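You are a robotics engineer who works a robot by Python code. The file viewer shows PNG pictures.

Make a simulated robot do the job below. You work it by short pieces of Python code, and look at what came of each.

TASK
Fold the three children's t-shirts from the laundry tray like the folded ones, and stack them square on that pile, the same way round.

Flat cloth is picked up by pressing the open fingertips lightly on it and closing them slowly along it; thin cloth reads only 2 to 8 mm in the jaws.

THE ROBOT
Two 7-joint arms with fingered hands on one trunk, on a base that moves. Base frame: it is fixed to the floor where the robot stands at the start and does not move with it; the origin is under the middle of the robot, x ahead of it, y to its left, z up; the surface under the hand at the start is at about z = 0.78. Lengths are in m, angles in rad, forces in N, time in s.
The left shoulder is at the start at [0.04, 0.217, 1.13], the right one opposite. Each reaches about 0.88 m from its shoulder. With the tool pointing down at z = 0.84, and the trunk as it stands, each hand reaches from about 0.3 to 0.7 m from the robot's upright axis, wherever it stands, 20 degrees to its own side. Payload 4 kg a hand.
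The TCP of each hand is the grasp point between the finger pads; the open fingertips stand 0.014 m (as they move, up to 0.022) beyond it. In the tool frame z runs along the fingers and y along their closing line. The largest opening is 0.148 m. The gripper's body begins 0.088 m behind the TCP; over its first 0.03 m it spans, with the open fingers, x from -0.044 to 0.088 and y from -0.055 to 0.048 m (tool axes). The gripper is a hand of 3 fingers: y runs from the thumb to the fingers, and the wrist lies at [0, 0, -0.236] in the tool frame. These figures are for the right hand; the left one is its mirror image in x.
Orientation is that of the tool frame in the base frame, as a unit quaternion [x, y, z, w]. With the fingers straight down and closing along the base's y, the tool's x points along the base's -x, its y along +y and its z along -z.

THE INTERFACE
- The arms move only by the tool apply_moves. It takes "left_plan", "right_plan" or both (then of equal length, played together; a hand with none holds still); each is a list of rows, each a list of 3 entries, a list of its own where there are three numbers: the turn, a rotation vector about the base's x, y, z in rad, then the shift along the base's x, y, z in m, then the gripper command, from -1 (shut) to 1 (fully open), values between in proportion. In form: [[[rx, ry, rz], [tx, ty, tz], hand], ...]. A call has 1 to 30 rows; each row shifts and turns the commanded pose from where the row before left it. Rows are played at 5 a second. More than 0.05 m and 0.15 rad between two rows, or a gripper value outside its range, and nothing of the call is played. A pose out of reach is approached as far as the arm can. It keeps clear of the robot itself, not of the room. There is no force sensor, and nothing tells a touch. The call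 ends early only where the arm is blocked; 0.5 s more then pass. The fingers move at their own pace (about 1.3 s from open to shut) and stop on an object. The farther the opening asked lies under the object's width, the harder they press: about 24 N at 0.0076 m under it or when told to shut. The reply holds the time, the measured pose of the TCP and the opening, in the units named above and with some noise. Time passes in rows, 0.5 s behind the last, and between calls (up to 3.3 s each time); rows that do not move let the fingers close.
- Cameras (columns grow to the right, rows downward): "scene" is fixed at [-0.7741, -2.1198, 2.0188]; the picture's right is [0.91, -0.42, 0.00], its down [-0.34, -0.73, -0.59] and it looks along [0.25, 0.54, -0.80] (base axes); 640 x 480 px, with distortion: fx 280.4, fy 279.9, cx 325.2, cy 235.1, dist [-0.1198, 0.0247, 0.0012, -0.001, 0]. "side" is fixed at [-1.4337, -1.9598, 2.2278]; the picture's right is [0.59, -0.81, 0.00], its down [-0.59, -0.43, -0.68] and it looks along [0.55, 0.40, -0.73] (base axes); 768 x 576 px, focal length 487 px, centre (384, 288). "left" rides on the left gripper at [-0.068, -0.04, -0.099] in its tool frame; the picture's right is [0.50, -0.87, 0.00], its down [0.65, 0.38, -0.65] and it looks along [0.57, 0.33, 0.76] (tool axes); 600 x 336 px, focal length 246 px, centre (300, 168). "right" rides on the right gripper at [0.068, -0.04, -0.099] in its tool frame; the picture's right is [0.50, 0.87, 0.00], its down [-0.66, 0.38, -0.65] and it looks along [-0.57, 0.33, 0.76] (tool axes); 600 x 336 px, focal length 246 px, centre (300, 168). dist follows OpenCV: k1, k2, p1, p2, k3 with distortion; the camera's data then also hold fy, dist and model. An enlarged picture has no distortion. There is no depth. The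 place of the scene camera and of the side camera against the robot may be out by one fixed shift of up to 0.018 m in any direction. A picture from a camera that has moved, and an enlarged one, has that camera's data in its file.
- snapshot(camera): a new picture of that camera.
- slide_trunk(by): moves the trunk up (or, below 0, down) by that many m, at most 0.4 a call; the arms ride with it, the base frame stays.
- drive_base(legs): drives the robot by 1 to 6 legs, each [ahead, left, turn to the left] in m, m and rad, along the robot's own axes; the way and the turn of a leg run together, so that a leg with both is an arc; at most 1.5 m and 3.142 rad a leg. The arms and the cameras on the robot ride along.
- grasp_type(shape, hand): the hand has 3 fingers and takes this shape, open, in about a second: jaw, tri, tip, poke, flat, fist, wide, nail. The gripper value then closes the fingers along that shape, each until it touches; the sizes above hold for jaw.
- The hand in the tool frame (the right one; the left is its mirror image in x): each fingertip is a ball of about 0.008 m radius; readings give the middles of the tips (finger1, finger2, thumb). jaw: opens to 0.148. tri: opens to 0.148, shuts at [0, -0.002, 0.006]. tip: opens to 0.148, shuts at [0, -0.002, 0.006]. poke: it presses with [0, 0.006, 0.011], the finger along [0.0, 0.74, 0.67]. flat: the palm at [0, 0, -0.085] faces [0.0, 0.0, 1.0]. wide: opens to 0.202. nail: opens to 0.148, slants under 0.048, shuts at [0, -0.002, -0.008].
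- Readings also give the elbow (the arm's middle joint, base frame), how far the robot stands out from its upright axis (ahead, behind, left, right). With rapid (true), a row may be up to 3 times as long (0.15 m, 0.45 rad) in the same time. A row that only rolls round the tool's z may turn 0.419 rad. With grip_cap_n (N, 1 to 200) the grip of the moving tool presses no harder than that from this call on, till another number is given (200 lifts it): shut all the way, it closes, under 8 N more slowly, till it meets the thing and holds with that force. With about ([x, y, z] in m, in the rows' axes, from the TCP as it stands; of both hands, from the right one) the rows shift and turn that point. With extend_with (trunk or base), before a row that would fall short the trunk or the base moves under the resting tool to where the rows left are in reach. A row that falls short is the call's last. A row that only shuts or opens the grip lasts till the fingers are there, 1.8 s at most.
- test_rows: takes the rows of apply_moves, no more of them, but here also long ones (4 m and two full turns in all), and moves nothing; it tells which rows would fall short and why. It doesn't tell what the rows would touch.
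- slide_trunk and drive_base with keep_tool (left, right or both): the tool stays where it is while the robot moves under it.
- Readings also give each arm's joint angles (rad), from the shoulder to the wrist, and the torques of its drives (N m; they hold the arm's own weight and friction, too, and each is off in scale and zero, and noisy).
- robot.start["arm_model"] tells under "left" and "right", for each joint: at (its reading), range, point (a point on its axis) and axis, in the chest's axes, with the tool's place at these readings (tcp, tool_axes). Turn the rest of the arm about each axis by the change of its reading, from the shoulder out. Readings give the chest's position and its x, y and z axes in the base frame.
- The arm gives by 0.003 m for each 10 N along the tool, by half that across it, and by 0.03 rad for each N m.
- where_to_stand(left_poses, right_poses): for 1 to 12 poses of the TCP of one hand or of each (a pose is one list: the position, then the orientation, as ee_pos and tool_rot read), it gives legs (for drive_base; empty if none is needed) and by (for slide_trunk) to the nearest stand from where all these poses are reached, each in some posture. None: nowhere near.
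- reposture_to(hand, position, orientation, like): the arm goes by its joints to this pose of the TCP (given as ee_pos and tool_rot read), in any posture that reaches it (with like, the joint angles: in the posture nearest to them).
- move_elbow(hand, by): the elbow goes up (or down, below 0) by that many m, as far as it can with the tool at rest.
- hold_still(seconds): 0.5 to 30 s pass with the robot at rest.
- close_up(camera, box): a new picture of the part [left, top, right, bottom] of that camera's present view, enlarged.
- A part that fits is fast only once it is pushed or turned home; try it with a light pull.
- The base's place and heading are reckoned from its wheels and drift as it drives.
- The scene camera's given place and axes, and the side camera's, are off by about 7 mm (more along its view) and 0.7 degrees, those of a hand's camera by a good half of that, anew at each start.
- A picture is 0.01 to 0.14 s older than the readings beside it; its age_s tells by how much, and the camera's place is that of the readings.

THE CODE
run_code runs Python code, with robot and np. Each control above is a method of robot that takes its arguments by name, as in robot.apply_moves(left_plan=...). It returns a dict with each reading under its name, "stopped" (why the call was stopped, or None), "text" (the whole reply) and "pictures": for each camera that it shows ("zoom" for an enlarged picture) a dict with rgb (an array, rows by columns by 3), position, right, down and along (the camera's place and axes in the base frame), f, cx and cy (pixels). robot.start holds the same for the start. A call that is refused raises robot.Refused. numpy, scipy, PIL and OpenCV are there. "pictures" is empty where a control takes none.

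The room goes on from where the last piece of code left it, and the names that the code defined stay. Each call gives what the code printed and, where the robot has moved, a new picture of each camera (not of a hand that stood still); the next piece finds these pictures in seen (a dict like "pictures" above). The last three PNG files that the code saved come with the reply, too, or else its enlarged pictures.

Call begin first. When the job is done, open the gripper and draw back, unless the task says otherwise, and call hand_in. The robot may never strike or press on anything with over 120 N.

Request:
begin()

```text
The code runs in /workdir/runs/start0.
t: 0.0
left_ee_pos: [0.5193, 0.3503, 1.0889]
left_tool_rot: [0.001, 1.0, 0.001, -0.001]
left_finger_gap: 0.1478
left_shape: jaw
left_fingertips: [[-0.0713, 0.0409, 0.0062], [0.071, 0.041, 0.0058], [-0.0001, -0.0816, 0.0063]]
left_joint angles: [1.864, -0.34, 1.398, 1.422, -0.916, -2.382, 1.323]
left_joint torques: [17.36, 0.25, -6.98, -1.43, -0.15, 0.09, -0.06]
left_elbow: [0.377, 0.1213, 1.2344]
right_ee_pos: [0.4417, -0.0974, 1.1204]
right_tool_rot: [0.0, 1.0, 0.001, -0.002]
right_finger_gap: 0.148
right_shape: jaw
right_fingertips: [[0.0711, 0.0411, 0.006], [-0.0713, 0.0406, 0.0061], [0.0001, -0.0818, 0.0055]]
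right_joint angles: [2.033, 0.456, -1.477, 1.707, -1.92, 2.25, 2.087]
right_joint torques: [14.5, -0.67, 5.92, -2.62, 0.1, -0.17, -0.14]
right_elbow: [0.3453, -0.3524, 1.2868]
trunk travel left (down, up): [-0.3, 0.206]
robot x, y, heading: [-0.0004, -0.0011, -0.005]
stands out: [0.614, 0.276, 0.404, 0.415]
chest position: [0.0057, 0.0009, 1.129]
chest axes: [[1.0, 0.0, -0.0049], [0.0, 1.0, 0.0002], [0.0049, -0.0002, 1.0]]
at 0 s; pictures: scene, right, left, side
```

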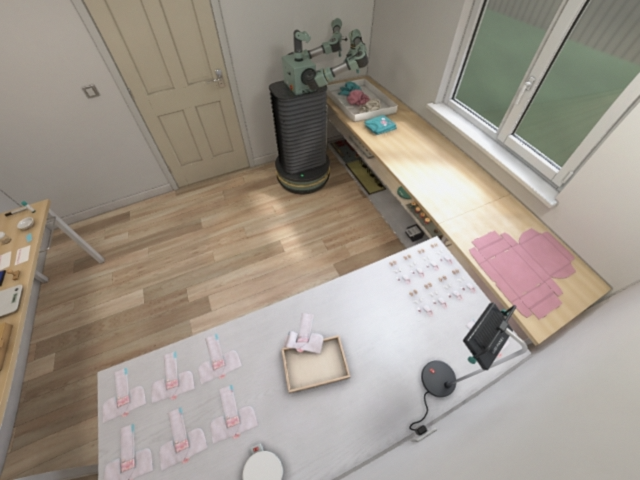

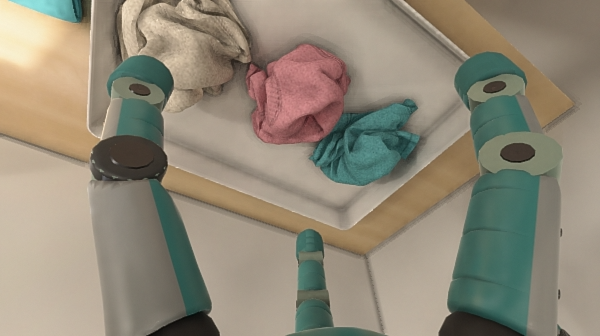

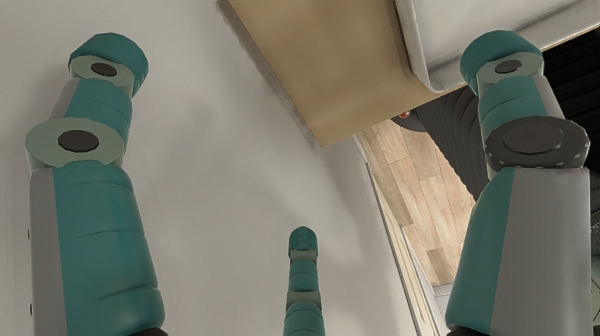

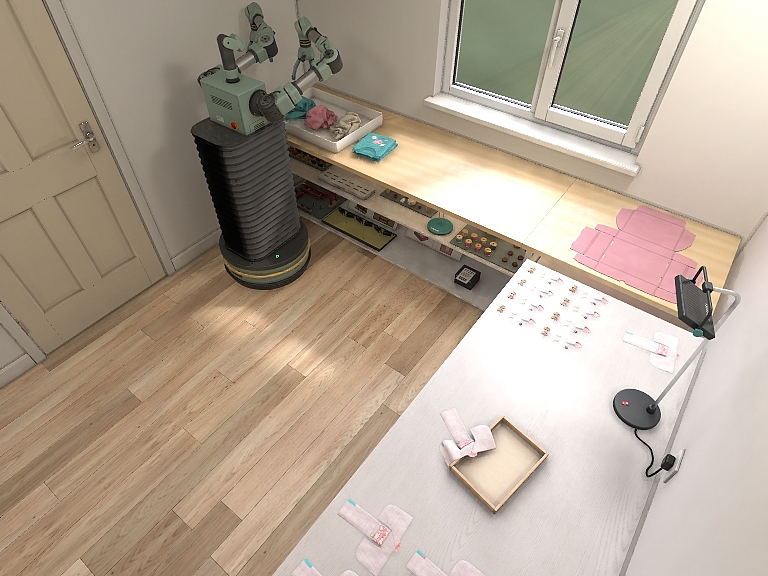

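```python
from PIL import Image
print(robot.start.keys())
print(robot.start['arm_model'])
r=robot.close_up(camera='side', box=[270,70,430,190])
Image.fromarray(r['pictures']['zoom']['rgb']).save('a.png')
print({k:v for k,v in r['pictures']['zoom'].items() if k!='rgb'})
r=robot.close_up(camera='scene', box=[310,65,430,155])
Image.fromarray(r['pictures']['zoom']['rgb']).save('b.png')
r=robot.close_up(camera='side', box=[340,120,412,174])
Image.fromarray(r['pictures']['zoom']['rgb']).save('c.png')
```

```text
dict_keys(['stopped', 'text', 't', 'left_ee_pos', 'left_tool_rot', 'left_finger_gap', 'left_shape', 'left_fingertips', 'left_joint angles', 'left_joint torques', 'left_elbow', 'right_ee_pos', 'right_tool_rot', 'right_finger_gap', 'right_shape', 'right_fingertips', 'right_joint angles', 'right_joint torques', 'right_elbow', 'trunk travel left (down, up)', 'robot x, y, heading', 'stands out', 'chest position', 'chest axes', 'pictures', 'arm_model'])
{'left': {'at': [1.86471, -0.34104, 1.39818, 1.42314, -0.91612, -2.38307, 1.32313], 'range': [[-1.15192, 2.96706], [-0.40143, 2.56563], [-2.56563, 2.56563], [0.03491, 2.51327], [-2.86234, 2.86234], [-2.86234, 2.86234], [-3.00197, 3.00197]], 'point': [[0.0345, 0.1466, 0.001], [0.0345, 0.2168, 0.001], [0.1332, 0.1802, 0.0314], [0.3714, 0.1226, 0.1101], [0.432, 0.1858, 0.1438], [0.5064, 0.35, 0.2003], [0.5068, 0.3501, 0.1453]], 'axis': [[0.0, -1.0, 0.0002], [-0.2944, 0.0002, 0.9557], [-0.9007, 0.3344, -0.2775], [-0.3449, -0.1616, 0.9246], [-0.394, -0.8692, -0.2989], [0.2064, -0.841, 0.5002], [-0.0077, -0.0019, 1.0]], 'slides': [False, False, False, False, False, False, False], 'tcp': [0.5082, 0.3504, -0.0354], 'tool_axes': [[-1.0, 0.0023, -0.0077], [0.0023, 1.0, 0.0019], [0.0077, 0.0019, -1.0]]}, 'right': {'at': [2.03244, 0.45605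, -1.47672, 1.70623, -1.92056, 2.25008, 2.08689], 'range': [[-1.15192, 2.96706], [-0.40143, 2.56563], [-2.56563, 2.56563], [0.03491, 2.51327], [-2.86234, 2.86234], [-2.86234, 2.86234], [-3.00197, 3.00197]], 'point': [[0.0345, -0.1462, 0.001], [0.0345, -0.2163, 0.001], [0.1223, -0.2646, 0.0453], [0.3378, -0.3503, 0.157], [0.3843, -0.2757, 0.1901], [0.4292, -0.0972, 0.2324], [0.4297, -0.0972, 0.1774]], 'axis': [[0.0, -1.0, 0.0002], [0.4498, -0.0002, -0.8931], [0.8019, -0.4403, 0.4039], [-0.4847, -0.0842, 0.8706], [0.2379, 0.9452, 0.2238], [-0.4219, 0.7544, -0.5028], [0.008, 0.0011, -1.0]], 'slides': [False, False, False, False, False, False, False], 'tcp': [0.4311, -0.097, -0.0033], 'tool_axes': [[-1.0, 0.0018, -0.008], [0.0018, 1.0, 0.0011], [0.008, 0.0011, -1.0]]}}
{'position': array([-1.4337, -1.9598,  2.2278]), 'right': array([ 0.5895, -0.8078,  0.    ]), 'down': array([-0.5892, -0.43  , -0.684 ]), 'along': array([ 0.5525,  0.4032, -0.7295]), 'f': 2339.0, 'cx': 547.2, 'cy': 1046.4, 'age_s': 0.102}
at 0 s; pictures: a.png, b.png, c.png
```

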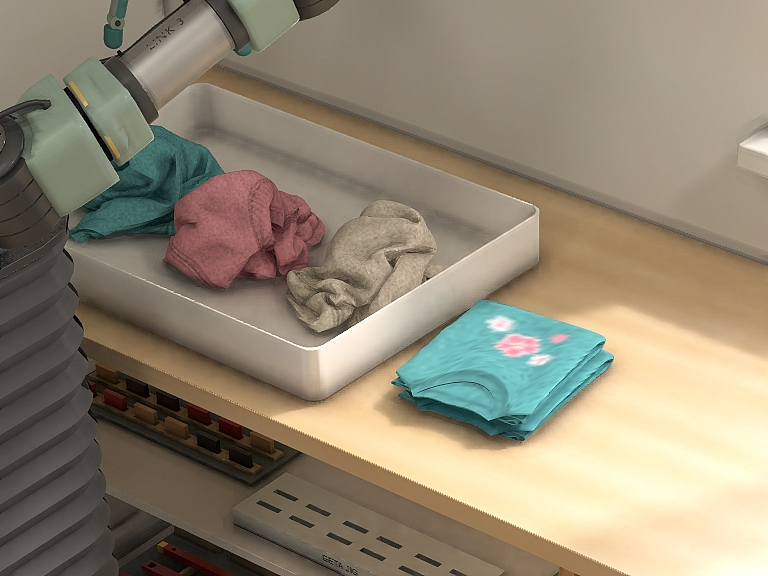

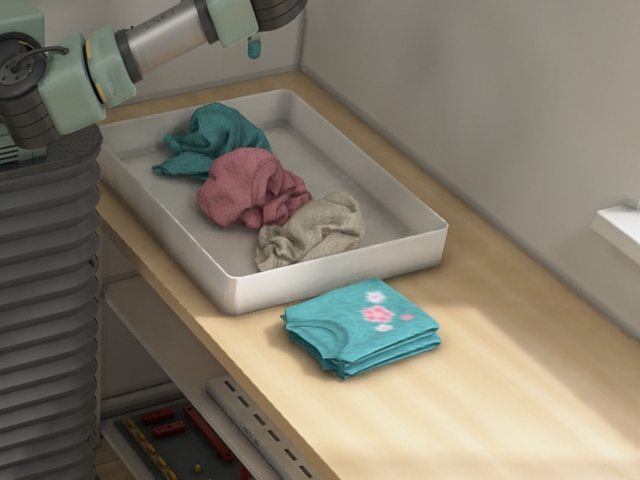

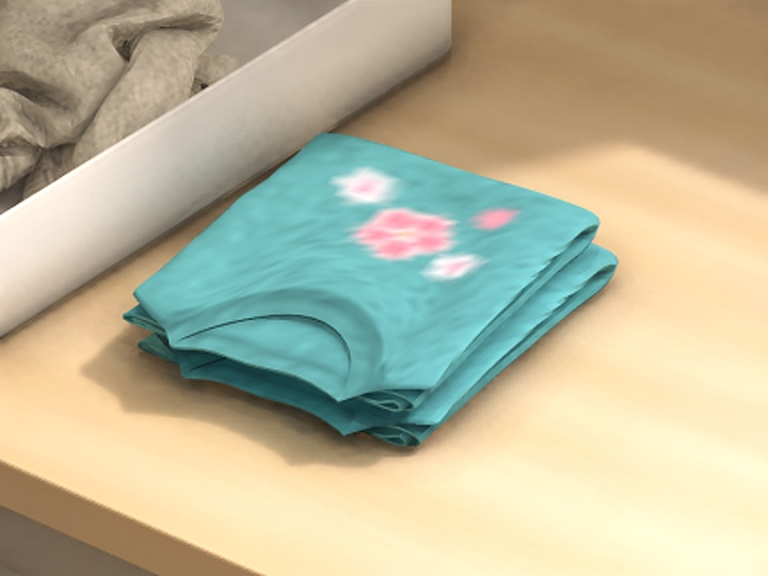

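```python
import cv2, time
from scipy.spatial.transform import Rotation as Rot
def ray(p,u,v):
    if 'dist' in p and p['dist'] is not None and np.any(np.array(p['dist'])!=0):
        K=np.array([[p['f'],0,p['cx']],[0,p.get('fy',p['f']),p['cy']],[0,0,1]])
        x,y=cv2.undistortPoints(np.array([[[u,v]]],float),K,np.array(p['dist'],float))[0,0]
    else:
        x=(u-p['cx'])/p['f'];y=(v-p['cy'])/p['f']
    d=np.array(p['right'])*x+np.array(p['down'])*y+np.array(p['along'])
    return np.array(p['position']),d/np.linalg.norm(d)
def onz(p,u,v,z=0.78):
    o,d=ray(p,u,v); return o+d*(z-o[2])/d[2]
def proj(p,P):
    q=np.array(P,float)-np.array(p['position'])
    z=q@np.array(p['along'])
    return np.stack([p['cx']+p['f']*(q@np.array(p['right']))/z,p['cy']+p['f']*(q@np.array(p['down']))/z],-1)
def tri(obs):
    A=np.zeros((3,3));b=np.zeros(3)
    for p,u,v in obs:
        o,d=ray(p,u,v);M=np.eye(3)-np.outer(d,d);A+=M;b+=M@o
    X=np.linalg.solve(A,b)
    res=[np.linalg.norm(np.cross(X-ray(p,u,v)[0],ray(p,u,v)[1])) for p,u,v in obs]
    return X,np.round(res,4)
np.set_printoptions(precision=4,suppress=True,linewidth=160)
def zoom(cam,box):
    return robot.close_up(camera=cam,box=box)['pictures']['zoom']
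A=zoom('side',[270,70,430,190]);B=zoom('scene',[310,65,430,155]);C=zoom('side',[340,120,412,174])
for n,(u,v) in dict(a=(133,293),b=(322,133),c=(600,215),d=(435,390),nl=(170,345),nr=(342,400)).items():
    print(n,onz(C,u,v,0.815))
for n,(u,v) in dict(c=(617,265),d=(420,447)).items():
    print(n,onz(C,u,v,0.785))
print('tray corner',tri([(A,318,348),(B,231,278)]), tri([(A,538,208),(B,447,225)]), tri([(A,197,84),(B,284,90)]))
print('pile',tri([(C,322,133),(B,375,279)]),tri([(C,600,215),(B,439,324)]),tri([(C,133,293),(B,285,309)]))
S=robot.start['pictures']['side']
print('table',[onz(S,u,v) for u,v in [(287,136),(520,243),(740,236),(330,88),(575,180),(528,238),(440,205)]])
print('sill',[onz(S,u,v,0.95) for u,v in [(425,99),(637,170)]])
print({k:(v if k!='rgb' else v.shape) for k,v in robot.start['pictures']['right'].items()})
```

```text
a [ 0.3827 -0.4216  0.815 ]
b [ 0.5669 -0.4028  0.815 ]
c [ 0.5857 -0.5703  0.815 ]
d [ 0.4004 -0.6001  0.815 ]
nl [ 0.3552 -0.4675  0.815 ]
nr [ 0.3658 -0.5681  0.815 ]
c [ 0.5927 -0.577   0.785 ]
d [ 0.3926 -0.5963  0.785 ]
tray corner (array([ 0.2759, -0.4032,  0.8826]), array([0.0055, 0.0055])) (array([ 0.6911, -0.3958,  0.8707]), array([0.005, 0.005])) (array([0.6981, 0.1557, 0.8682]), array([0.007, 0.007]))
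pile (array([ 0.5421, -0.4226,  0.8264]), array([0.0055, 0.0055])) (array([ 0.5469, -0.5975,  0.8385]), array([0.0033, 0.0033])) (array([ 0.3581, -0.4428,  0.8293]), array([0.0043, 0.0043]))
table [array([ 0.3024, -0.0015,  0.78  ]), array([ 0.2425, -1.4873,  0.78  ]), array([ 0.8731, -2.2709,  0.78  ]), array([0.9182, 0.1991, 0.78  ]), array([ 0.8565, -1.5041,  0.78  ]), array([ 0.2948, -1.5017,  0.78  ]), array([ 0.2682, -1.0538,  0.78  ])]
sill [array([ 0.8527, -0.5779,  0.95  ]), array([ 0.8352, -1.7606,  0.95  ])]
{'position': array([ 0.3747, -0.1369,  1.22  ]), 'right': array([-0.4985,  0.8669,  0.0021]), 'down': array([0.6569, 0.3761, 0.6534]), 'along': array([ 0.5657,  0.3272, -0.757 ]), 'f': 246.2, 'cx': 300.0, 'cy': 168.0, 'age_s': 0.117, 'rgb': (336, 600, 3)}
at 0 s; pictures: 005_zoom.png, 006_zoom.png, 007_zoom.png
```

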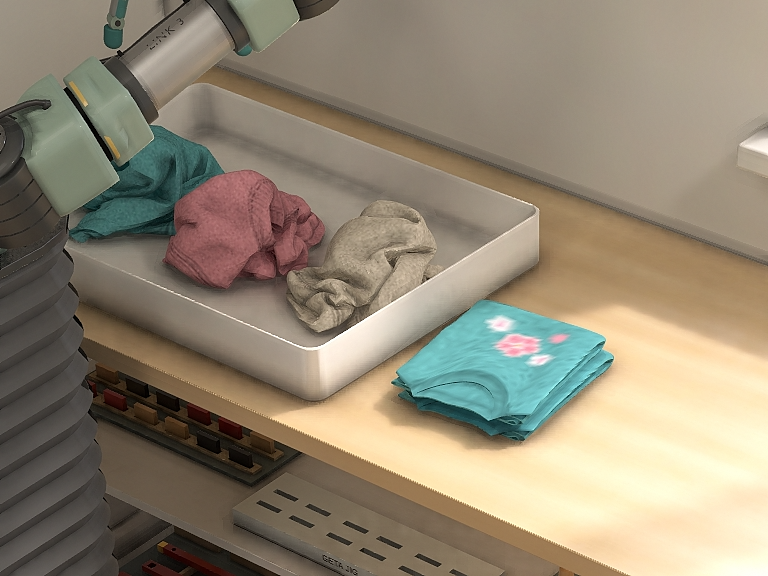

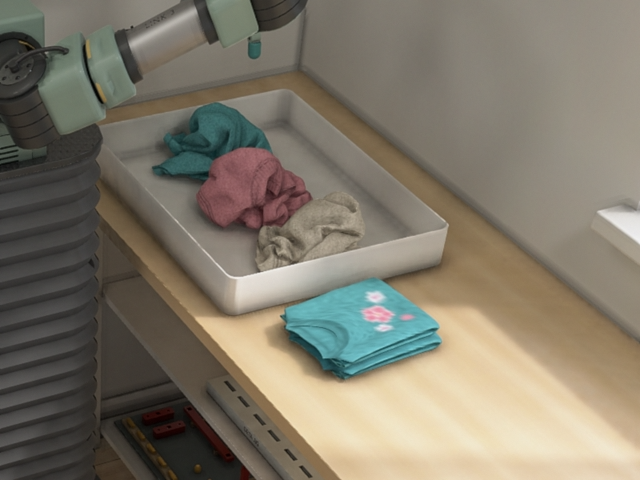

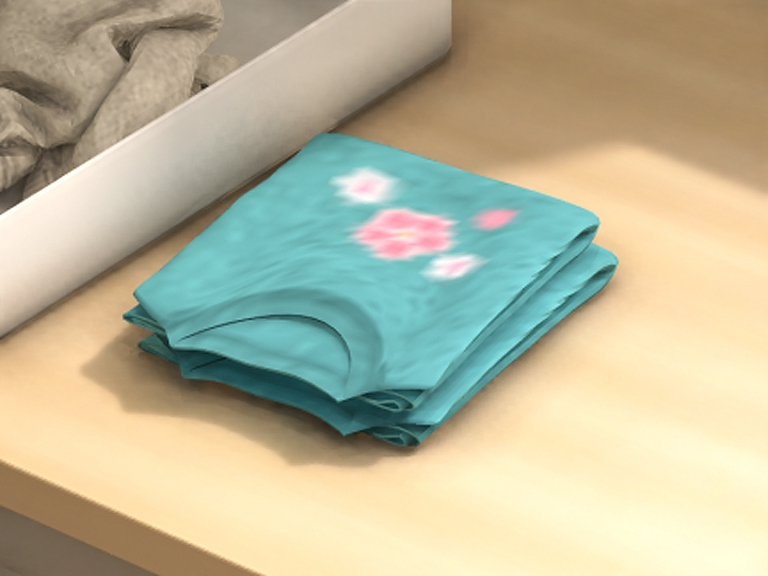

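```python
import datetime
ST={'r':robot.start}
GR={'left':1.0,'right':1.0}
def upd(r):
    ST['r']=r
    if r.get('stopped'): print('STOPPED:',r['stopped'])
    return r
def pose(h):
    r=ST['r']; return np.array(r[h+'_ee_pos']),Rot.from_quat(r[h+'_tool_rot'])
R0=Rot.from_quat([0,1,0,0])
def Rz(d): return Rot.from_euler('z',d,degrees=True)
def Ry(d): return Rot.from_euler('y',d,degrees=True)
def Rx(d): return Rot.from_euler('x',d,degrees=True)
def mkrows(p0,r0,p1,r1,g0,g1,n):
    dp=(np.array(p1)-p0)/n; dr=(r1*r0.inv()).as_rotvec()/n
    return [[dr.tolist(),dp.tolist(),float(g0+(g1-g0)*(i+1)/n)] for i in range(n)]
def nrows(p0,r0,p1,r1,v=0.045,w=0.14):
    return max(1,int(np.ceil(max(np.linalg.norm(np.array(p1)-p0)/v,(r1*r0.inv()).magnitude()/w))))
def test(h,p,R):
    p0,r0=pose(h)
    rows=mkrows(p0,r0,p,R,GR[h],GR[h],min(30,nrows(p0,r0,p,R)))
    return robot.test_rows(**{h+'_plan':rows})['text']
def camR(h):
    # tool->camera axes
    if h=='right': return np.array([[0.50,0.87,0],[-0.66,0.38,-0.65],[-0.57,0.33,0.76]])
    return np.array([[0.50,-0.87,0],[0.65,0.38,-0.65],[0.57,0.33,0.76]])
def lookdown(h,yaw=0):
    a=R0.apply(camR(h)[2]); a/=np.linalg.norm(a)
    ax=np.cross(a,[0,0,-1]); ang=np.arccos(-a[2])
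    return Rz(yaw)*Rot.from_rotvec(ax/np.linalg.norm(ax)*ang)*R0
for yaw in [-60,-30,0,30,60,120]:
    R=lookdown('right',yaw)
    print(yaw,R.apply([0,0,1]),test('right',[0.45,-0.5,1.05],R))
print([onz(S,u,v,0.75) for u,v in [(528,259),(275,576)]])
```

```text
-60 [-0.5676  0.3268 -0.7557] right hand would fall short: row 9, 10 (row 9: joint 3, 6 at its end (1 is at the shoulder); short by 0.015 m and 0.052 rad; no clear posture reaches the last pose from here; it does with the base 0.1 m ahead and 0.0 to the left; it does with the tool turned by [-0.157, -0.489, -0.087] rad about the base axes; with extend_with the robot looks for a place from which the rows are in reach)
right fingertips at the last pose, as now bent (base frame): [[0.454, -0.421, 1.073], [0.499, -0.53, 0.994], [0.383, -0.544, 1.074]]
-30 [-0.6549 -0.0008 -0.7557] right hand would fall short: row 10 (row 10: joint 3, 6 at its end (1 is at the shoulder); short by 0.04 m and 0.087 rad; another posture of the arm reaches the last pose; with extend_with the robot looks for a place from which the rows are in reach)
right fingertips at the last pose, as now bent (base frame): [[0.414, -0.429, 1.074], [0.507, -0.5, 0.993], [0.414, -0.571, 1.074]]
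0 [-0.5668 -0.3281 -0.7557] every row is in reach
right fingertips at the last pose, as now bent (base frame): [[0.383, -0.456, 1.074], [0.499, -0.471, 0.993], [0.454, -0.579, 1.074]]
30 [-0.3268 -0.5676 -0.7557] every row is in reach
right fingertips at the last pose, as now bent (base frame): [[0.37, -0.495, 1.074], [0.478, -0.45, 0.993], [0.493, -0.566, 1.074]]
60 [ 0.0008 -0.6549 -0.7557] every row is in reach
right fingertips at the last pose, as now bent (base frame): [[0.378, -0.535, 1.074], [0.449, -0.442, 0.993], [0.52, -0.535, 1.074]]
120 [ 0.5676 -0.3268 -0.7557] every row is in reach
right fingertips at the last pose, as now bent (base frame): [[0.443, -0.579, 1.073], [0.398, -0.471, 0.993], [0.514, -0.456, 1.074]]
[array([ 0.2007, -1.552 ,  0.75  ]), array([-1.3393, -1.53  ,  0.75  ])]
at 0 s; pictures: scene, side
```

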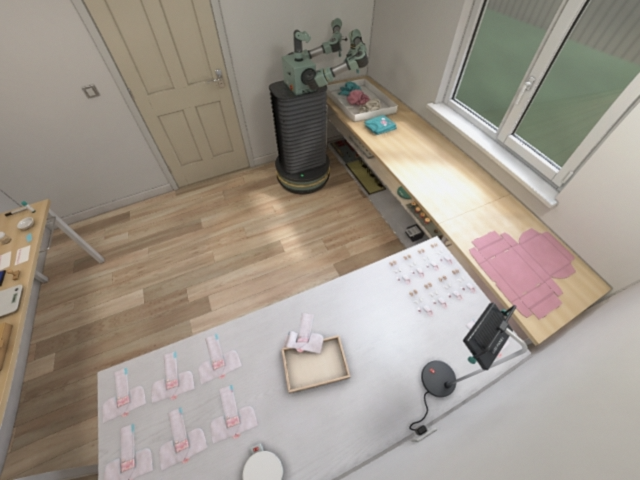

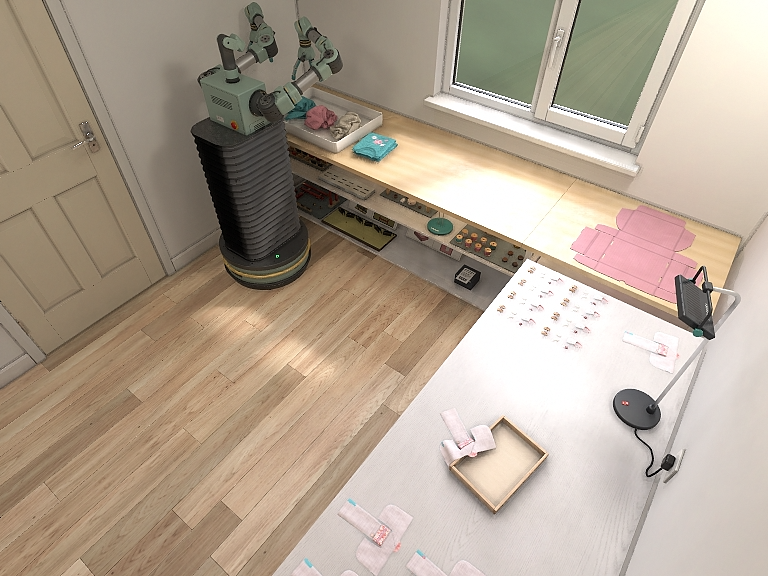

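```python
CMD={}
def cur(h):
    p,r=pose(h)
    if h in CMD:
        pc,rc=CMD[h]
        if np.linalg.norm(pc-p)<0.006 and (rc*r.inv()).magnitude()<0.04: return pc.copy(),rc
    return p,r
def play(plans,**kw):
    n=max(len(v) for v in plans.values()); r=None
    for i in range(0,n,30):
        r=upd(robot.apply_moves(**{h+'_plan':v[i:i+30] for h,v in plans.items()},**kw))
        if r.get('stopped') or 'short' in r['text']:
            print(r['text'][:600]); CMD.clear(); return False
    return True
def path(wps,v=0.045,w=0.14,dry=False,**kw):
    """wps: list of dicts {hand:(pos,R,grip), 'n':rows, 'v':speed}"""
    hands=[h for h in('left','right') if any(h in wp for wp in wps)]
    st={h:[*cur(h),GR[h]] for h in hands}; plans={h:[] for h in hands}
    for wp in wps:
        tg={}
        for h in hands:
            t=list(wp.get(h,(None,None,None)))+[None]*3
            tg[h]=[st[h][0] if t[0] is None else np.array(t[0],float), st[h][1] if t[1] is None else t[1], st[h][2] if t[2] is None else t[2]]
        n=max([wp.get('n',1)]+[nrows(st[h][0],st[h][1],tg[h][0],tg[h][1],wp.get('v',v),wp.get('w',w)) for h in hands])
        for h in hands:
            plans[h]+=mkrows(st[h][0],st[h][1],tg[h][0],tg[h][1],st[h][2],tg[h][2],n); st[h]=tg[h]
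    if dry:
        return robot.test_rows(**{h+'_plan':plans[h][:30] for h in hands})['text']
    ok=play(plans,**kw)
    for h in hands:
        GR[h]=st[h][2]
        if ok: CMD[h]=(st[h][0],st[h][1])
    return ok
def mv(h,p=None,R=None,g=None,n=1,**kw): return path([{h:(p,R,g),'n':n}],**kw)
def rep():
    r=ST['r']
    for h in('left','right'):
        print(h,np.array(r[h+'_ee_pos']),'z',pose(h)[1].apply([0,0,1]).round(2),'y',pose(h)[1].apply([0,1,0]).round(2),'gap',r[h+'_finger_gap'],'q',r[h+'_joint angles'],'elb',r[h+'_elbow'])
    print('t',r['t'],'base',r['robot x, y, heading'],'chest',r['chest position'])
def snap(c): return robot.snapshot(camera=c)['pictures'][c]
def save(a,n): Image.fromarray(a if isinstance(a,np.ndarray) else a['rgb']).save(n)
def top(p,x0,x1,y0,y1,z=0.78,s=1000,grid=0.05):
    W=int((y1-y0)*s);H=int((x1-x0)*s)
    Y,X=np.meshgrid(y1-(np.arange(W)+.5)/s,x1-(np.arange(H)+.5)/s)
    P=np.stack([X,Y,np.full_like(X,z)],-1)
    uv=proj(p,P).astype(np.float32)
    bad=((P-p['position'])@p['along'])<0.01; uv[bad]=-1
    im=cv2.remap(np.ascontiguousarray(p['rgb']),uv[...,0]-0.5,uv[...,1]-0.5,cv2.INTER_CUBIC)
    if grid:
        ov=im.copy()
        for x in np.arange(np.ceil(x0/grid-1e-6),np.floor(x1/grid+1e-6)+1)*grid:
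            v=int((x1-x)*s);cv2.line(ov,(0,v),(W,v),(0,0,255),1)
        for y in np.arange(np.ceil(y0/grid-1e-6),np.floor(y1/grid+1e-6)+1)*grid:
            u=int((y1-y)*s);cv2.line(ov,(u,0),(u,H),(0,0,255),1)
        im=cv2.addWeighted(ov,0.22,im,0.78,0)
        for x in np.arange(np.ceil(x0/grid-1e-6),np.floor(x1/grid+1e-6)+1)*grid:
            cv2.putText(im,'%.2f'%x,(1,int((x1-x)*s)+4),cv2.FONT_HERSHEY_SIMPLEX,0.4,(255,0,0),1,cv2.LINE_AA)
        for y in np.arange(np.ceil(y0/grid-1e-6),np.floor(y1/grid+1e-6)+1)*grid:
            cv2.putText(im,'%.2f'%y,(int((y1-y)*s)-20,11),cv2.FONT_HERSHEY_SIMPLEX,0.38,(255,0,0),1,cv2.LINE_AA)
    return im
t0=time.time()
mv('right',[0.45,-0.5,1.05],lookdown('right',0))
print(time.time()-t0); rep()
p1=snap('right'); print(p1['position'],p1['along'])
save(top(p1,0.2,0.8,-0.85,-0.2,0.82,1200),'a.png')
```

```text
2.5233802795410156
left [0.5201 0.3479 1.088 ] z [-0.  0. -1.] y [0. 1. 0.] gap 0.1478 q [1.864, -0.34, 1.398, 1.422, -0.916, -2.384, 1.323] elb [0.3794, 0.1239, 1.2384]
right [ 0.4494 -0.5031  1.0482] z [-0.57 -0.32 -0.76] y [-0.1   0.94 -0.32] gap 0.148 q [2.176, 0.654, -2.58, 1.079, -2.213, 2.594, 0.578] elb [0.3007, -0.4266, 1.281]
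t 2.6 base [-0.0004, -0.0011, -0.005] chest [0.0059, -0.0018, 1.1285]
[ 0.4536 -0.5001  1.1763] [ 0.0029  0.003  -1.    ]
at 3 s; pictures: scene, right, side, a.png
```

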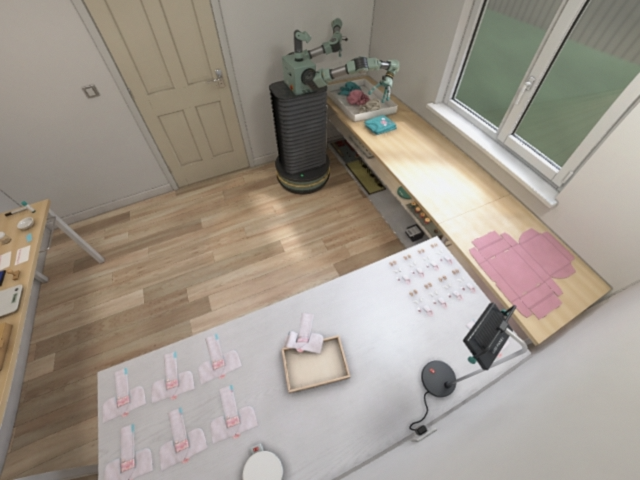

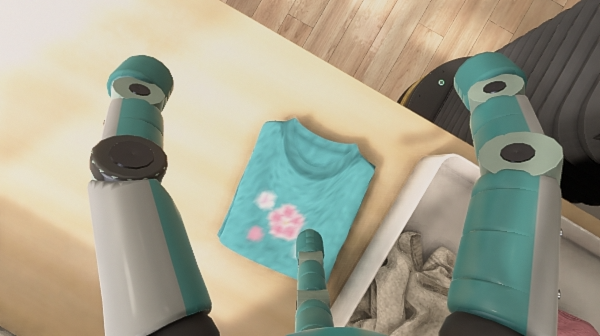

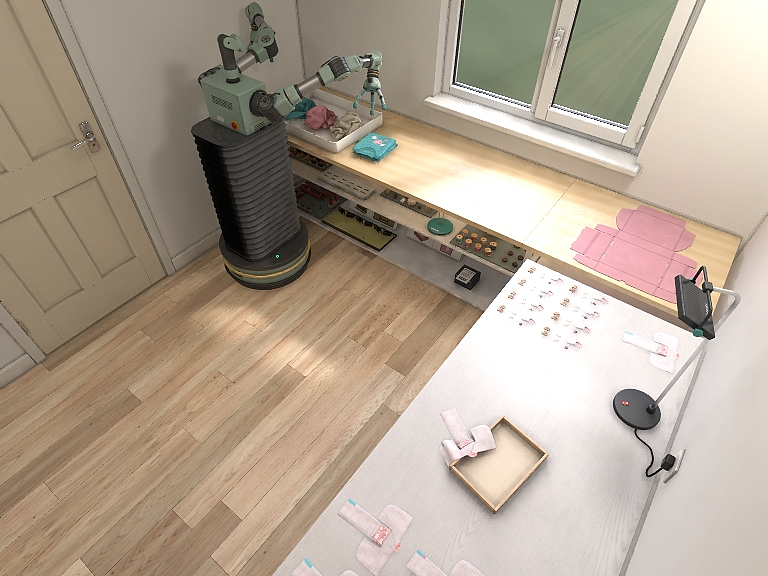

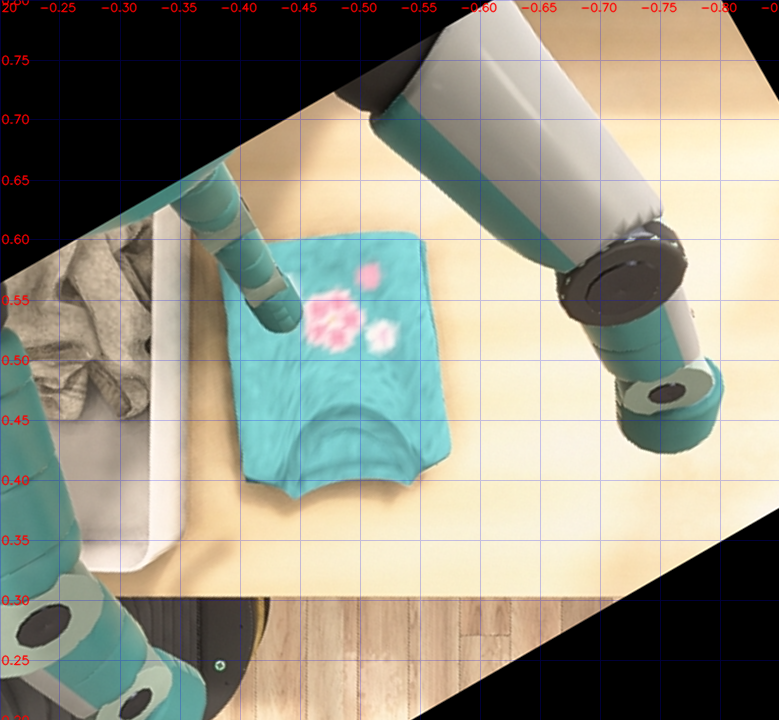

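```python
upd(robot.grasp_type(shape='wide',hand='right'))
mv('right',[0.52,-0.49,0.99],lookdown('right',0))
p2=snap('right'); save(top(p2,0.3,0.7,-0.7,-0.3,0.82,1800),'a.png')
mv('right',[0.47,-0.68,0.90],Rz(45)*R0)
p3=snap('right'); rep()
z=zoom('right',[150,0,450,168]); save(z,'b.png')
```

```text
left [0.5198 0.3482 1.0881] z [-0.  0. -1.] y [0. 1. 0.] gap 0.1478 q [1.862, -0.337, 1.398, 1.421, -0.915, -2.381, 1.321] elb [0.3801, 0.1282, 1.2375]
right [ 0.4665 -0.6807  0.9022] z [ 0.  0. -1.] y [-0.71  0.71 -0.  ] gap 0.2009 q [1.731, 1.121, -1.88, 0.693, -1.972, 1.831, -0.234] elb [0.2249, -0.5331, 1.1496]
t 8.3 base [-0.0004, -0.0011, -0.005] chest [0.004, -0.0024, 1.1307]
at 8 s; pictures: scene, right, side, a.png, b.png
```

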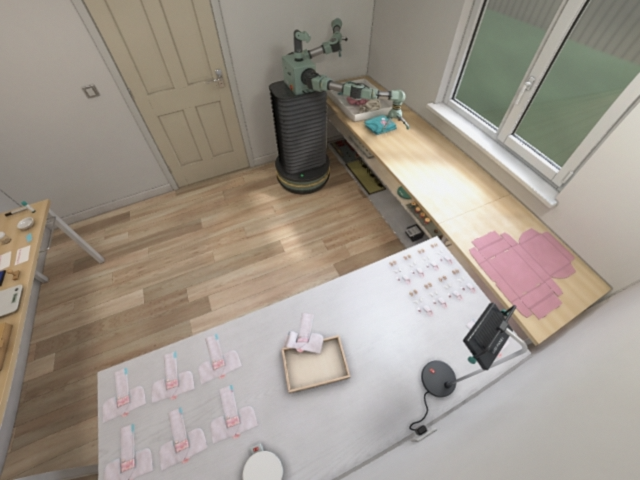

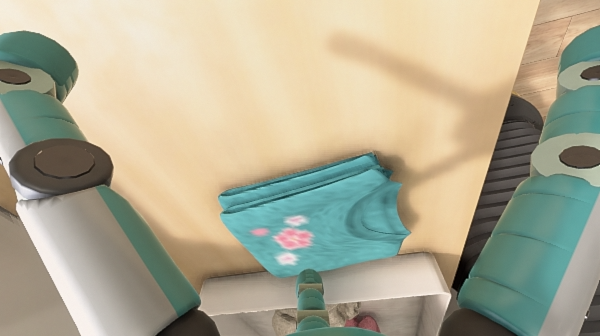

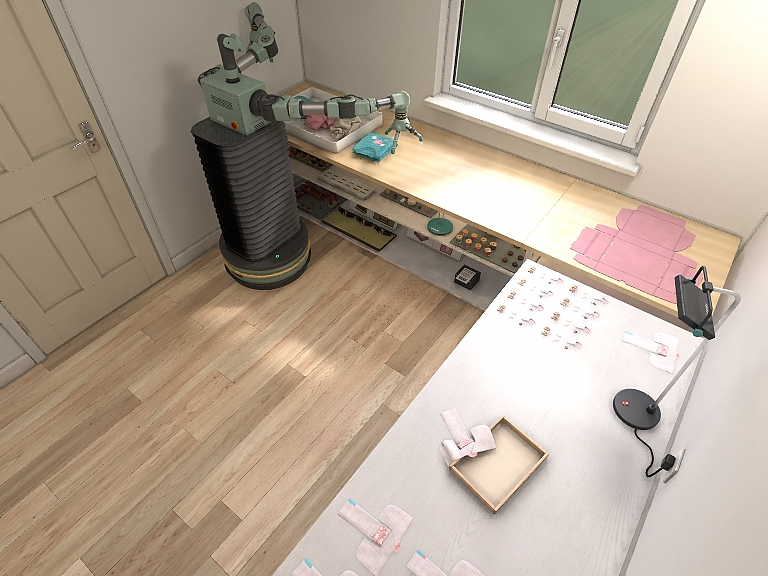

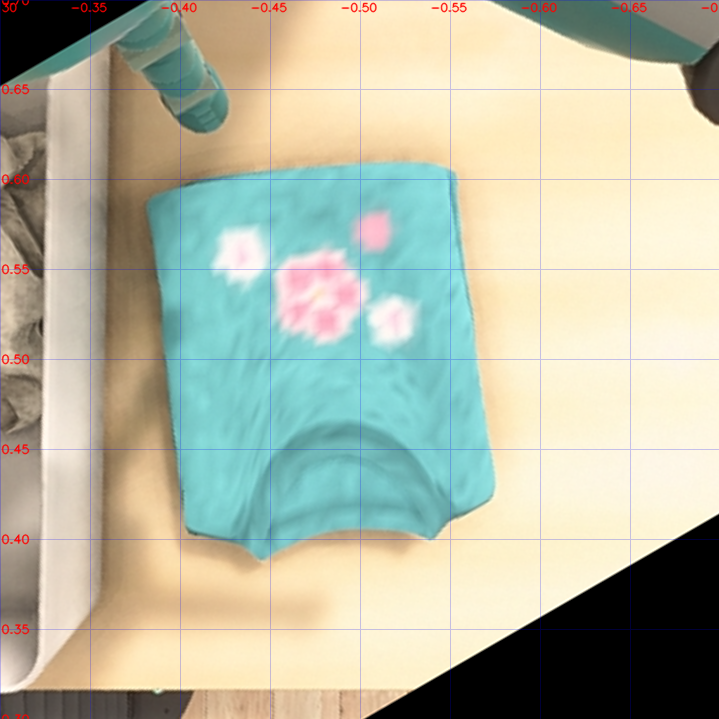

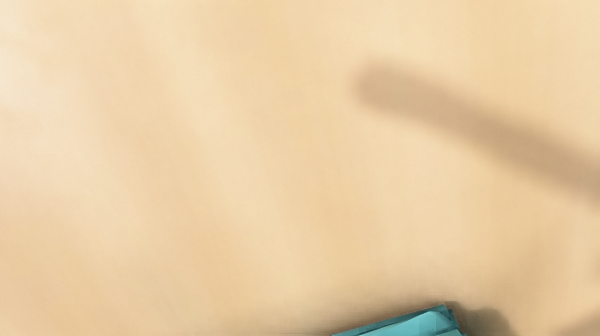

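```python
z=zoom('right',[205,140,425,264]); save(z['rgb'][::-1,::-1],'a.png')
# triangulate pile points
def uvtop(p,x,y,z): return proj(p,[x,y,z])
for n,(xy,uv3) in dict(neckR=((0.400,-0.539),(402,184)),neckL=((0.388,-0.445),(410,233)),flower=((0.536,-0.476),(294,239)),dot=((0.571,-0.507),(260,233))).items():
    print(n,tri([(p2,*uvtop(p2,*xy,0.82)),(p3,*uv3)]))
mv('right',[0.42,-0.62,0.98],Rz(0)*R0)
print(test('right',[0.33,-0.5,0.9],Rz(-30)*R0))
print(test('right',[0.33,-0.56,0.9],Rz(0)*R0))
mv('right',[0.33,-0.56,0.90],Rz(0)*R0)
p4=snap('right'); rep()
u,v=proj(p4,[0.42,-0.49,0.81]); print(u,v)
z=zoom('right',[int(u-130),int(v-73),int(u+130),int(v+73)]); save(z['rgb'][::-1,::-1],'b.png')
```

```text
neckR (array([ 0.3912, -0.541 ,  0.8073]), array([0.0031, 0.0031]))
neckL (array([ 0.3802, -0.443 ,  0.8087]), array([0.0023, 0.0023]))
flower (array([ 0.534 , -0.475 ,  0.8133]), array([0.0023, 0.0023]))
dot (array([ 0.5699, -0.5066,  0.8183]), array([0.0015, 0.0015]))
every row is in reach
right fingertips at the last pose, as now bent (base frame): [[0.275, -0.405, 0.91], [0.439, -0.499, 0.911], [0.276, -0.594, 0.913]]
every row is in reach
right fingertips at the last pose, as now bent (base frame): [[0.234, -0.505, 0.91], [0.424, -0.505, 0.911], [0.33, -0.668, 0.913]]
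left [0.5203 0.3483 1.0877] z [-0.  0. -1.] y [0. 1. 0.] gap 0.1478 q [1.861, -0.337, 1.401, 1.415, -0.915, -2.381, 1.325] elb [0.3801, 0.1282, 1.2375]
right [ 0.3283 -0.562   0.903 ] z [ 0. -0. -1.] y [0. 1. 0.] gap 0.2009 q [1.894, 1.644, -1.833, 1.834, -2.241, 1.997, 1.108] elb [0.0447, -0.5822, 1.1209]
t 12.2 base [-0.0004, -0.0011, -0.005] chest [0.004, -0.0033, 1.1298]
315.35539741634557 185.94135347172823
at 12 s; pictures: scene, right, side, a.png, b.png
```

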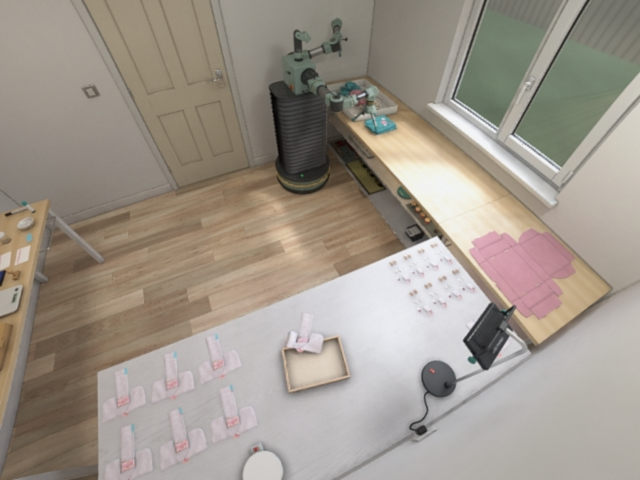

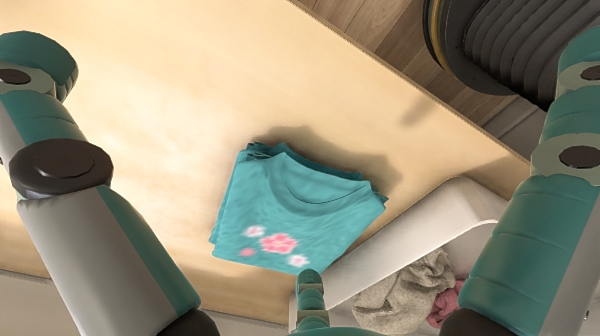

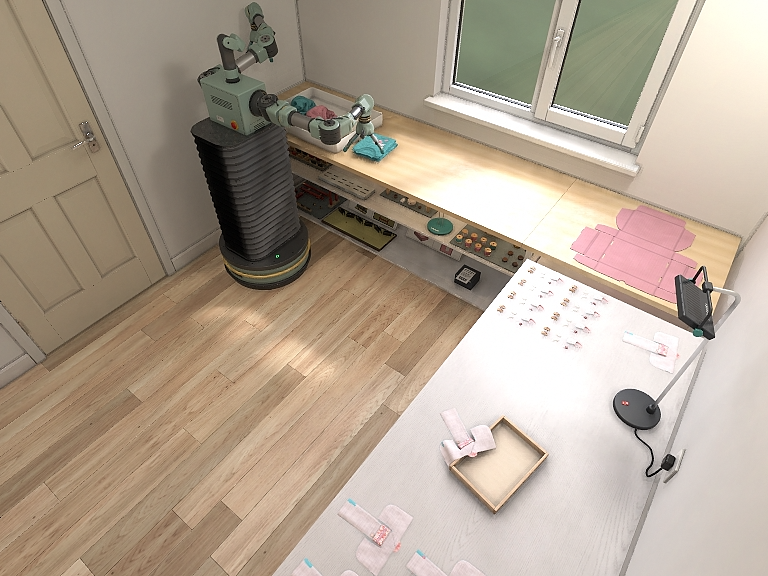

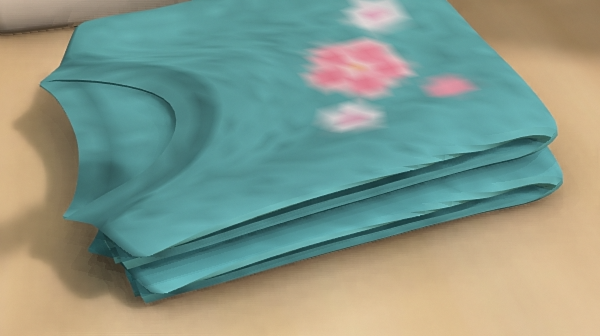

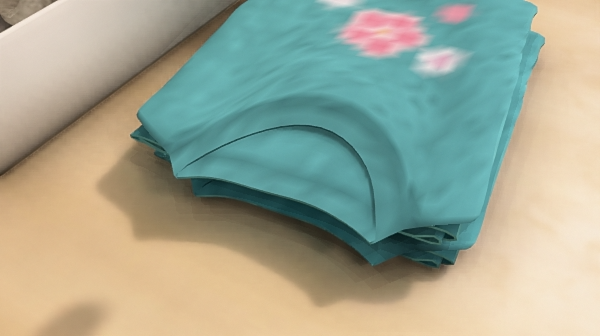

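```python
mv('right',[0.42,-0.5,1.03],lookdown('right',0))
mv('right',[0.50,-0.22,1.00],lookdown('right',0))
rep()
p5=snap('right'); save(top(p5,0.3,0.75,-0.42,0.15,0.82,1500),'a.png')
```

```text
left [0.5191 0.3503 1.0872] z [-0.  0. -1.] y [0. 1. 0.] gap 0.1478 q [1.868, -0.34, 1.398, 1.422, -0.918, -2.384, 1.325] elb [0.3763, 0.1254, 1.236]
right [ 0.4968 -0.2207  1.0021] z [-0.56 -0.33 -0.76] y [-0.11  0.94 -0.33] gap 0.2009 q [1.925, 0.23, -2.211, 1.021, -2.105, 2.74, 0.993] elb [0.3852, -0.2766, 1.2366]
t 16.8 base [-0.0004, -0.0011, -0.005] chest [0.0061, -0.0002, 1.129]
at 17 s; pictures: scene, right, side, a.png
```

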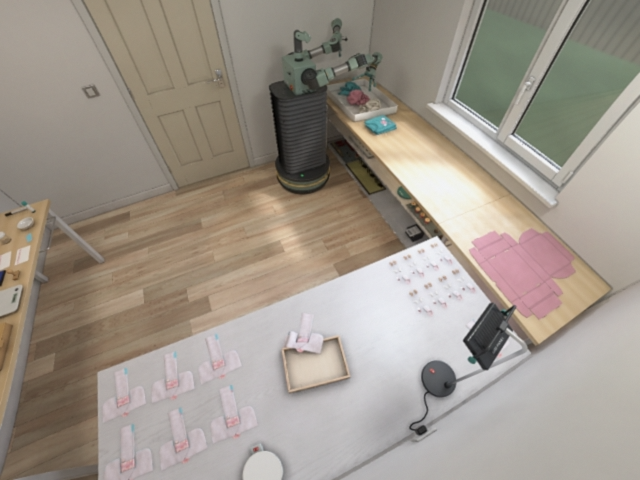

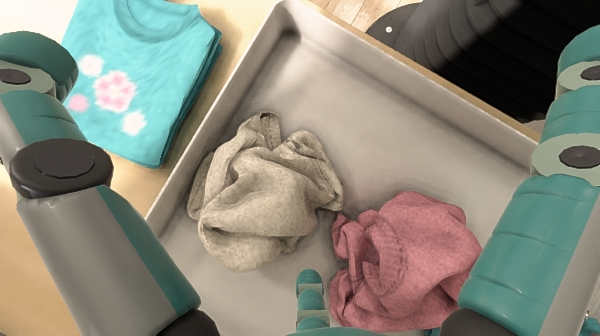

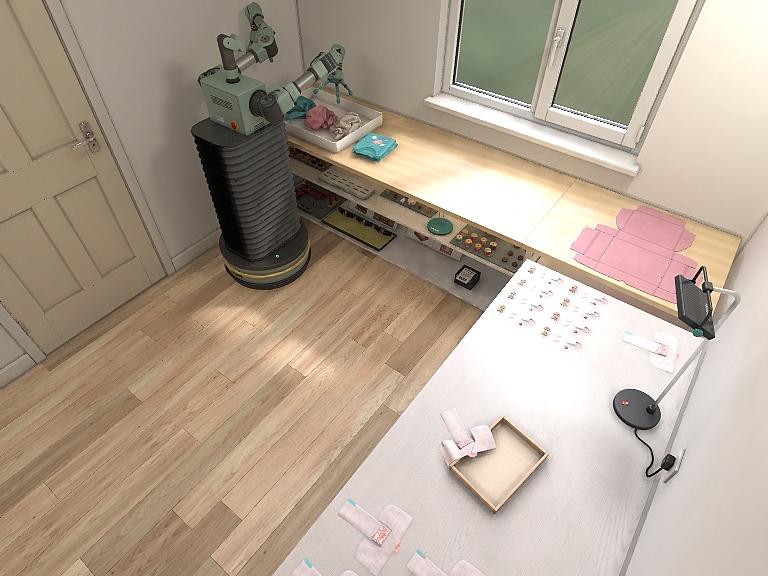

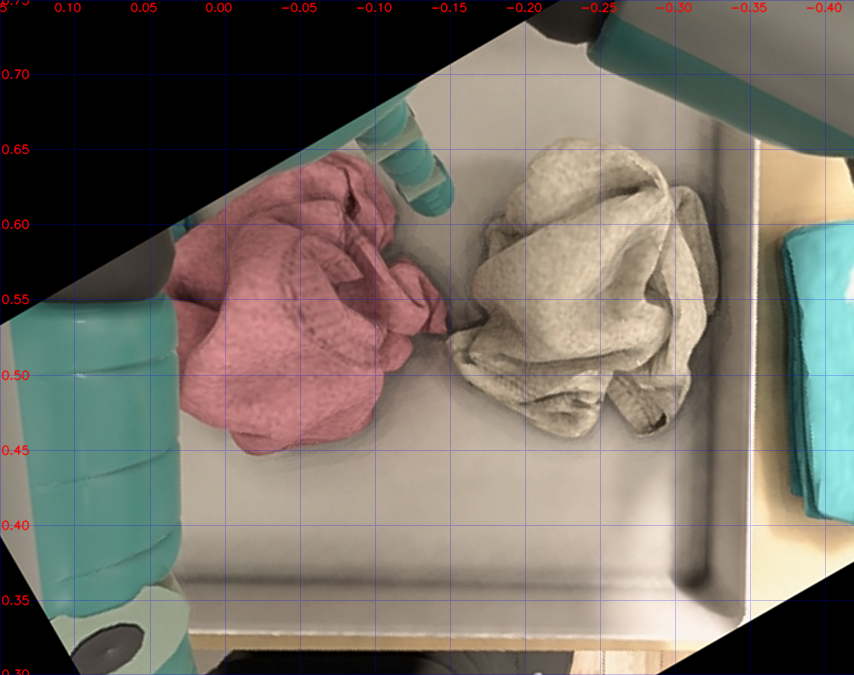

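```python
z=zoom('right',[170,95,490,335]); save(z['rgb'][::-1,::-1],'a.png')
mv('right',[0.50,-0.24,1.00],Rz(0)*R0)
for sh in ['tip','tri','jaw']:
    upd(robot.grasp_type(shape=sh,hand='right')); GR['right']=1
    for g in [0.5,0,-0.3,-0.6,-0.8,-1]:
        GR['right']=g; mv('right',g=g,n=2)
        print(sh,g,ST['r']['right_finger_gap'],ST['r']['right_fingertips'])
    if sh=='jaw': 
        save(snap('right'),'b.png')
rep()
```

```text
tip 0.5 0.1092 [[0.0549, 0.0318, 0.0066], [-0.0559, 0.0314, 0.0065], [-0.0003, -0.0638, 0.0054]]
tip 0 0.0732 [[0.0383, 0.0225, 0.0054], [-0.0375, 0.0221, 0.006], [-0.0013, -0.0449, 0.006]]
tip -0.3 0.0509 [[0.0281, 0.0168, 0.0047], [-0.0296, 0.0167, 0.0049], [-0.0006, -0.0333, 0.0066]]
tip -0.6 0.0302 [[0.0194, 0.0111, 0.0058], [-0.0202, 0.0108, 0.0058], [0.0001, -0.0221, 0.0054]]
tip -0.8 0.0153 [[0.0108, 0.0062, 0.0054], [-0.0116, 0.0074, 0.0049], [-0.0002, -0.0139, 0.0048]]
tip -1 0.0001 [[0.0054, 0.0037, 0.0058], [-0.0047, 0.0032, 0.0055], [-0.0003, -0.0044, 0.0059]]
tri 0.5 0.109 [[0.054, 0.031, 0.0065], [-0.0539, 0.0312, 0.0059], [0.0008, -0.0633, 0.0064]]
tri 0 0.0738 [[0.0388, 0.0223, 0.005], [-0.0392, 0.0215, 0.0072], [0.0, -0.0442, 0.0065]]
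tri -0.3 0.0502 [[0.0289, 0.0169, 0.0058], [-0.0291, 0.0165, 0.0055], [0.0001, -0.0335, 0.0066]]
tri -0.6 0.0283 [[0.0145, 0.0091, 0.0039], [-0.0164, 0.0092, 0.0041], [-0.0003, -0.0198, 0.0046]]
tri -0.8 0.0156 [[0.0131, 0.0071, 0.0057], [-0.013, 0.0078, 0.0057], [0.0007, -0.0146, 0.006]]
tri -1 0.0 [[0.0058, 0.0035, 0.0052], [-0.0048, 0.0033, 0.0063], [0.0002, -0.0048, 0.0045]]
jaw 0.5 0.1084 [[0.054, 0.0319, 0.0056], [-0.0543, 0.0318, 0.0064], [-0.0002, -0.0629, 0.0058]]
jaw 0 0.0732 [[0.0385, 0.0218, 0.006], [-0.038, 0.0218, 0.0062], [0.0003, -0.0448, 0.0054]]
jaw -0.3 0.0508 [[0.0291, 0.0174, 0.0059], [-0.0289, 0.0168, 0.0063], [-0.0002, -0.0326, 0.0063]]
jaw -0.6 0.0278 [[0.0188, 0.0109, 0.0058], [-0.0189, 0.0109, 0.006], [0.0001, -0.0222, 0.0059]]
jaw -0.8 0.0132 [[0.0113, 0.0063, 0.0061], [-0.0126, 0.0066, 0.0064], [-0.0002, -0.0143, 0.0058]]
jaw -1 0.0 [[0.0054, 0.0031, 0.0065], [-0.0054, 0.003, 0.0057], [-0.0001, -0.0053, 0.0061]]
left [0.5188 0.3496 1.0882] z [-0.  0. -1.] y [0. 1. 0.] gap 0.1478 q [1.871, -0.339, 1.4, 1.415, -0.918, -2.388, 1.33] elb [0.3772, 0.125, 1.2381]
right [ 0.4984 -0.2409  1.0019] z [ 0. -0. -1.] y [ 0.  1. -0.] gap 0.0 q [1.78, 0.771, -1.513, 1.735, -2.155, 2.171, 1.799] elb [0.3146, -0.4484, 1.1852]
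t 47.4 base [-0.0004, -0.0011, -0.005] chest [0.0063, -0.002, 1.125]
at 47 s; pictures: scene, right, side, a.png, b.png
```

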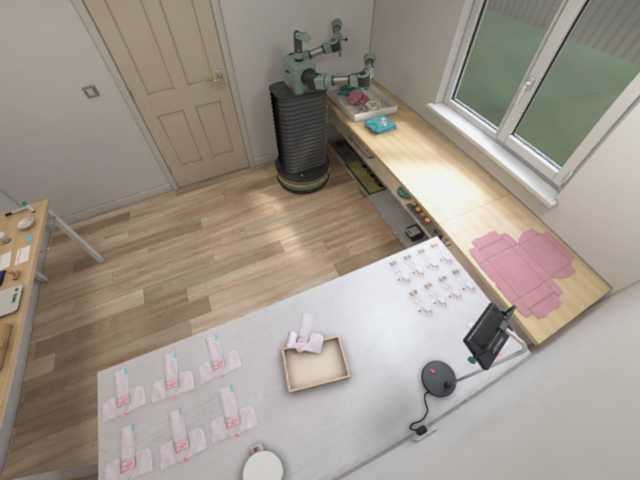

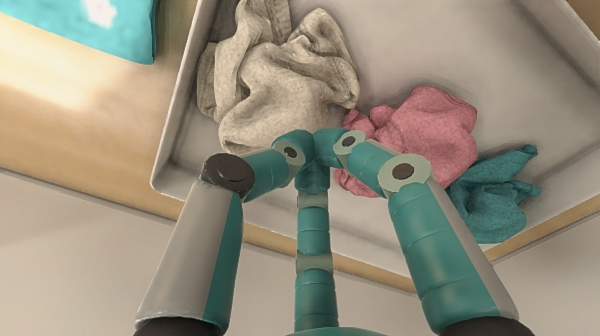

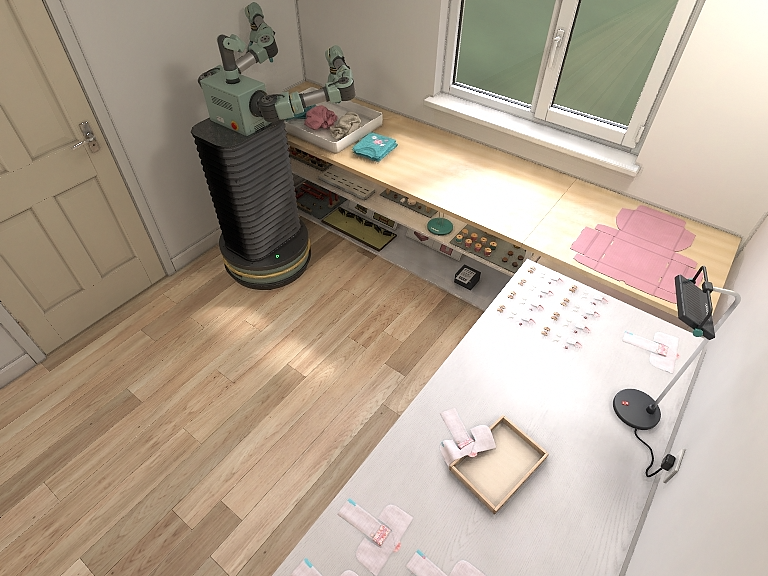

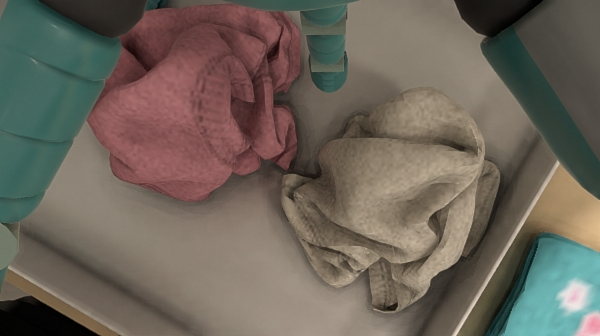

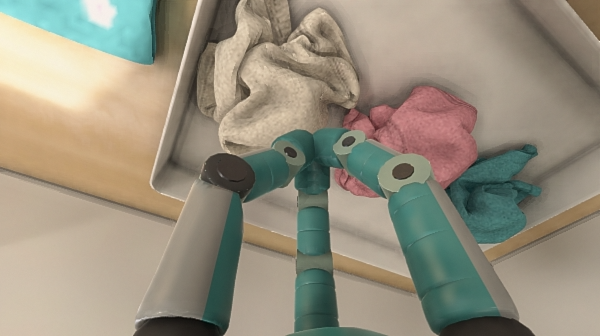

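```python
mv('right',[0.45,-0.26,0.95],R0,g=1,n=6)
p6=snap('right'); 
def zat(cam,P,half,p=None):
    p=p or snap(cam); u,v=proj(p,P); H,W=p['rgb'].shape[:2]
    d=np.linalg.norm(np.array(P)-p['position']); hh=half*p['f']/d; hw=hh*W/H
    hw=min(hw,W/2);hh=min(hh,H/2)
    u=np.clip(u,hw,W-hw);v=np.clip(v,hh,H-hh)
    return zoom(cam,[int(u-hw),int(v-hh),int(u+hw),int(v+hh)])
z6=zat('right',[0.53,-0.24,0.81],0.09,p6); save(z6,'a.png')
save(top(z6,0.42,0.68,-0.36,-0.12,0.81,2800,0.02),'b.png')
```

```text
at 50 s; pictures: scene, right, side, a.png, b.png
```

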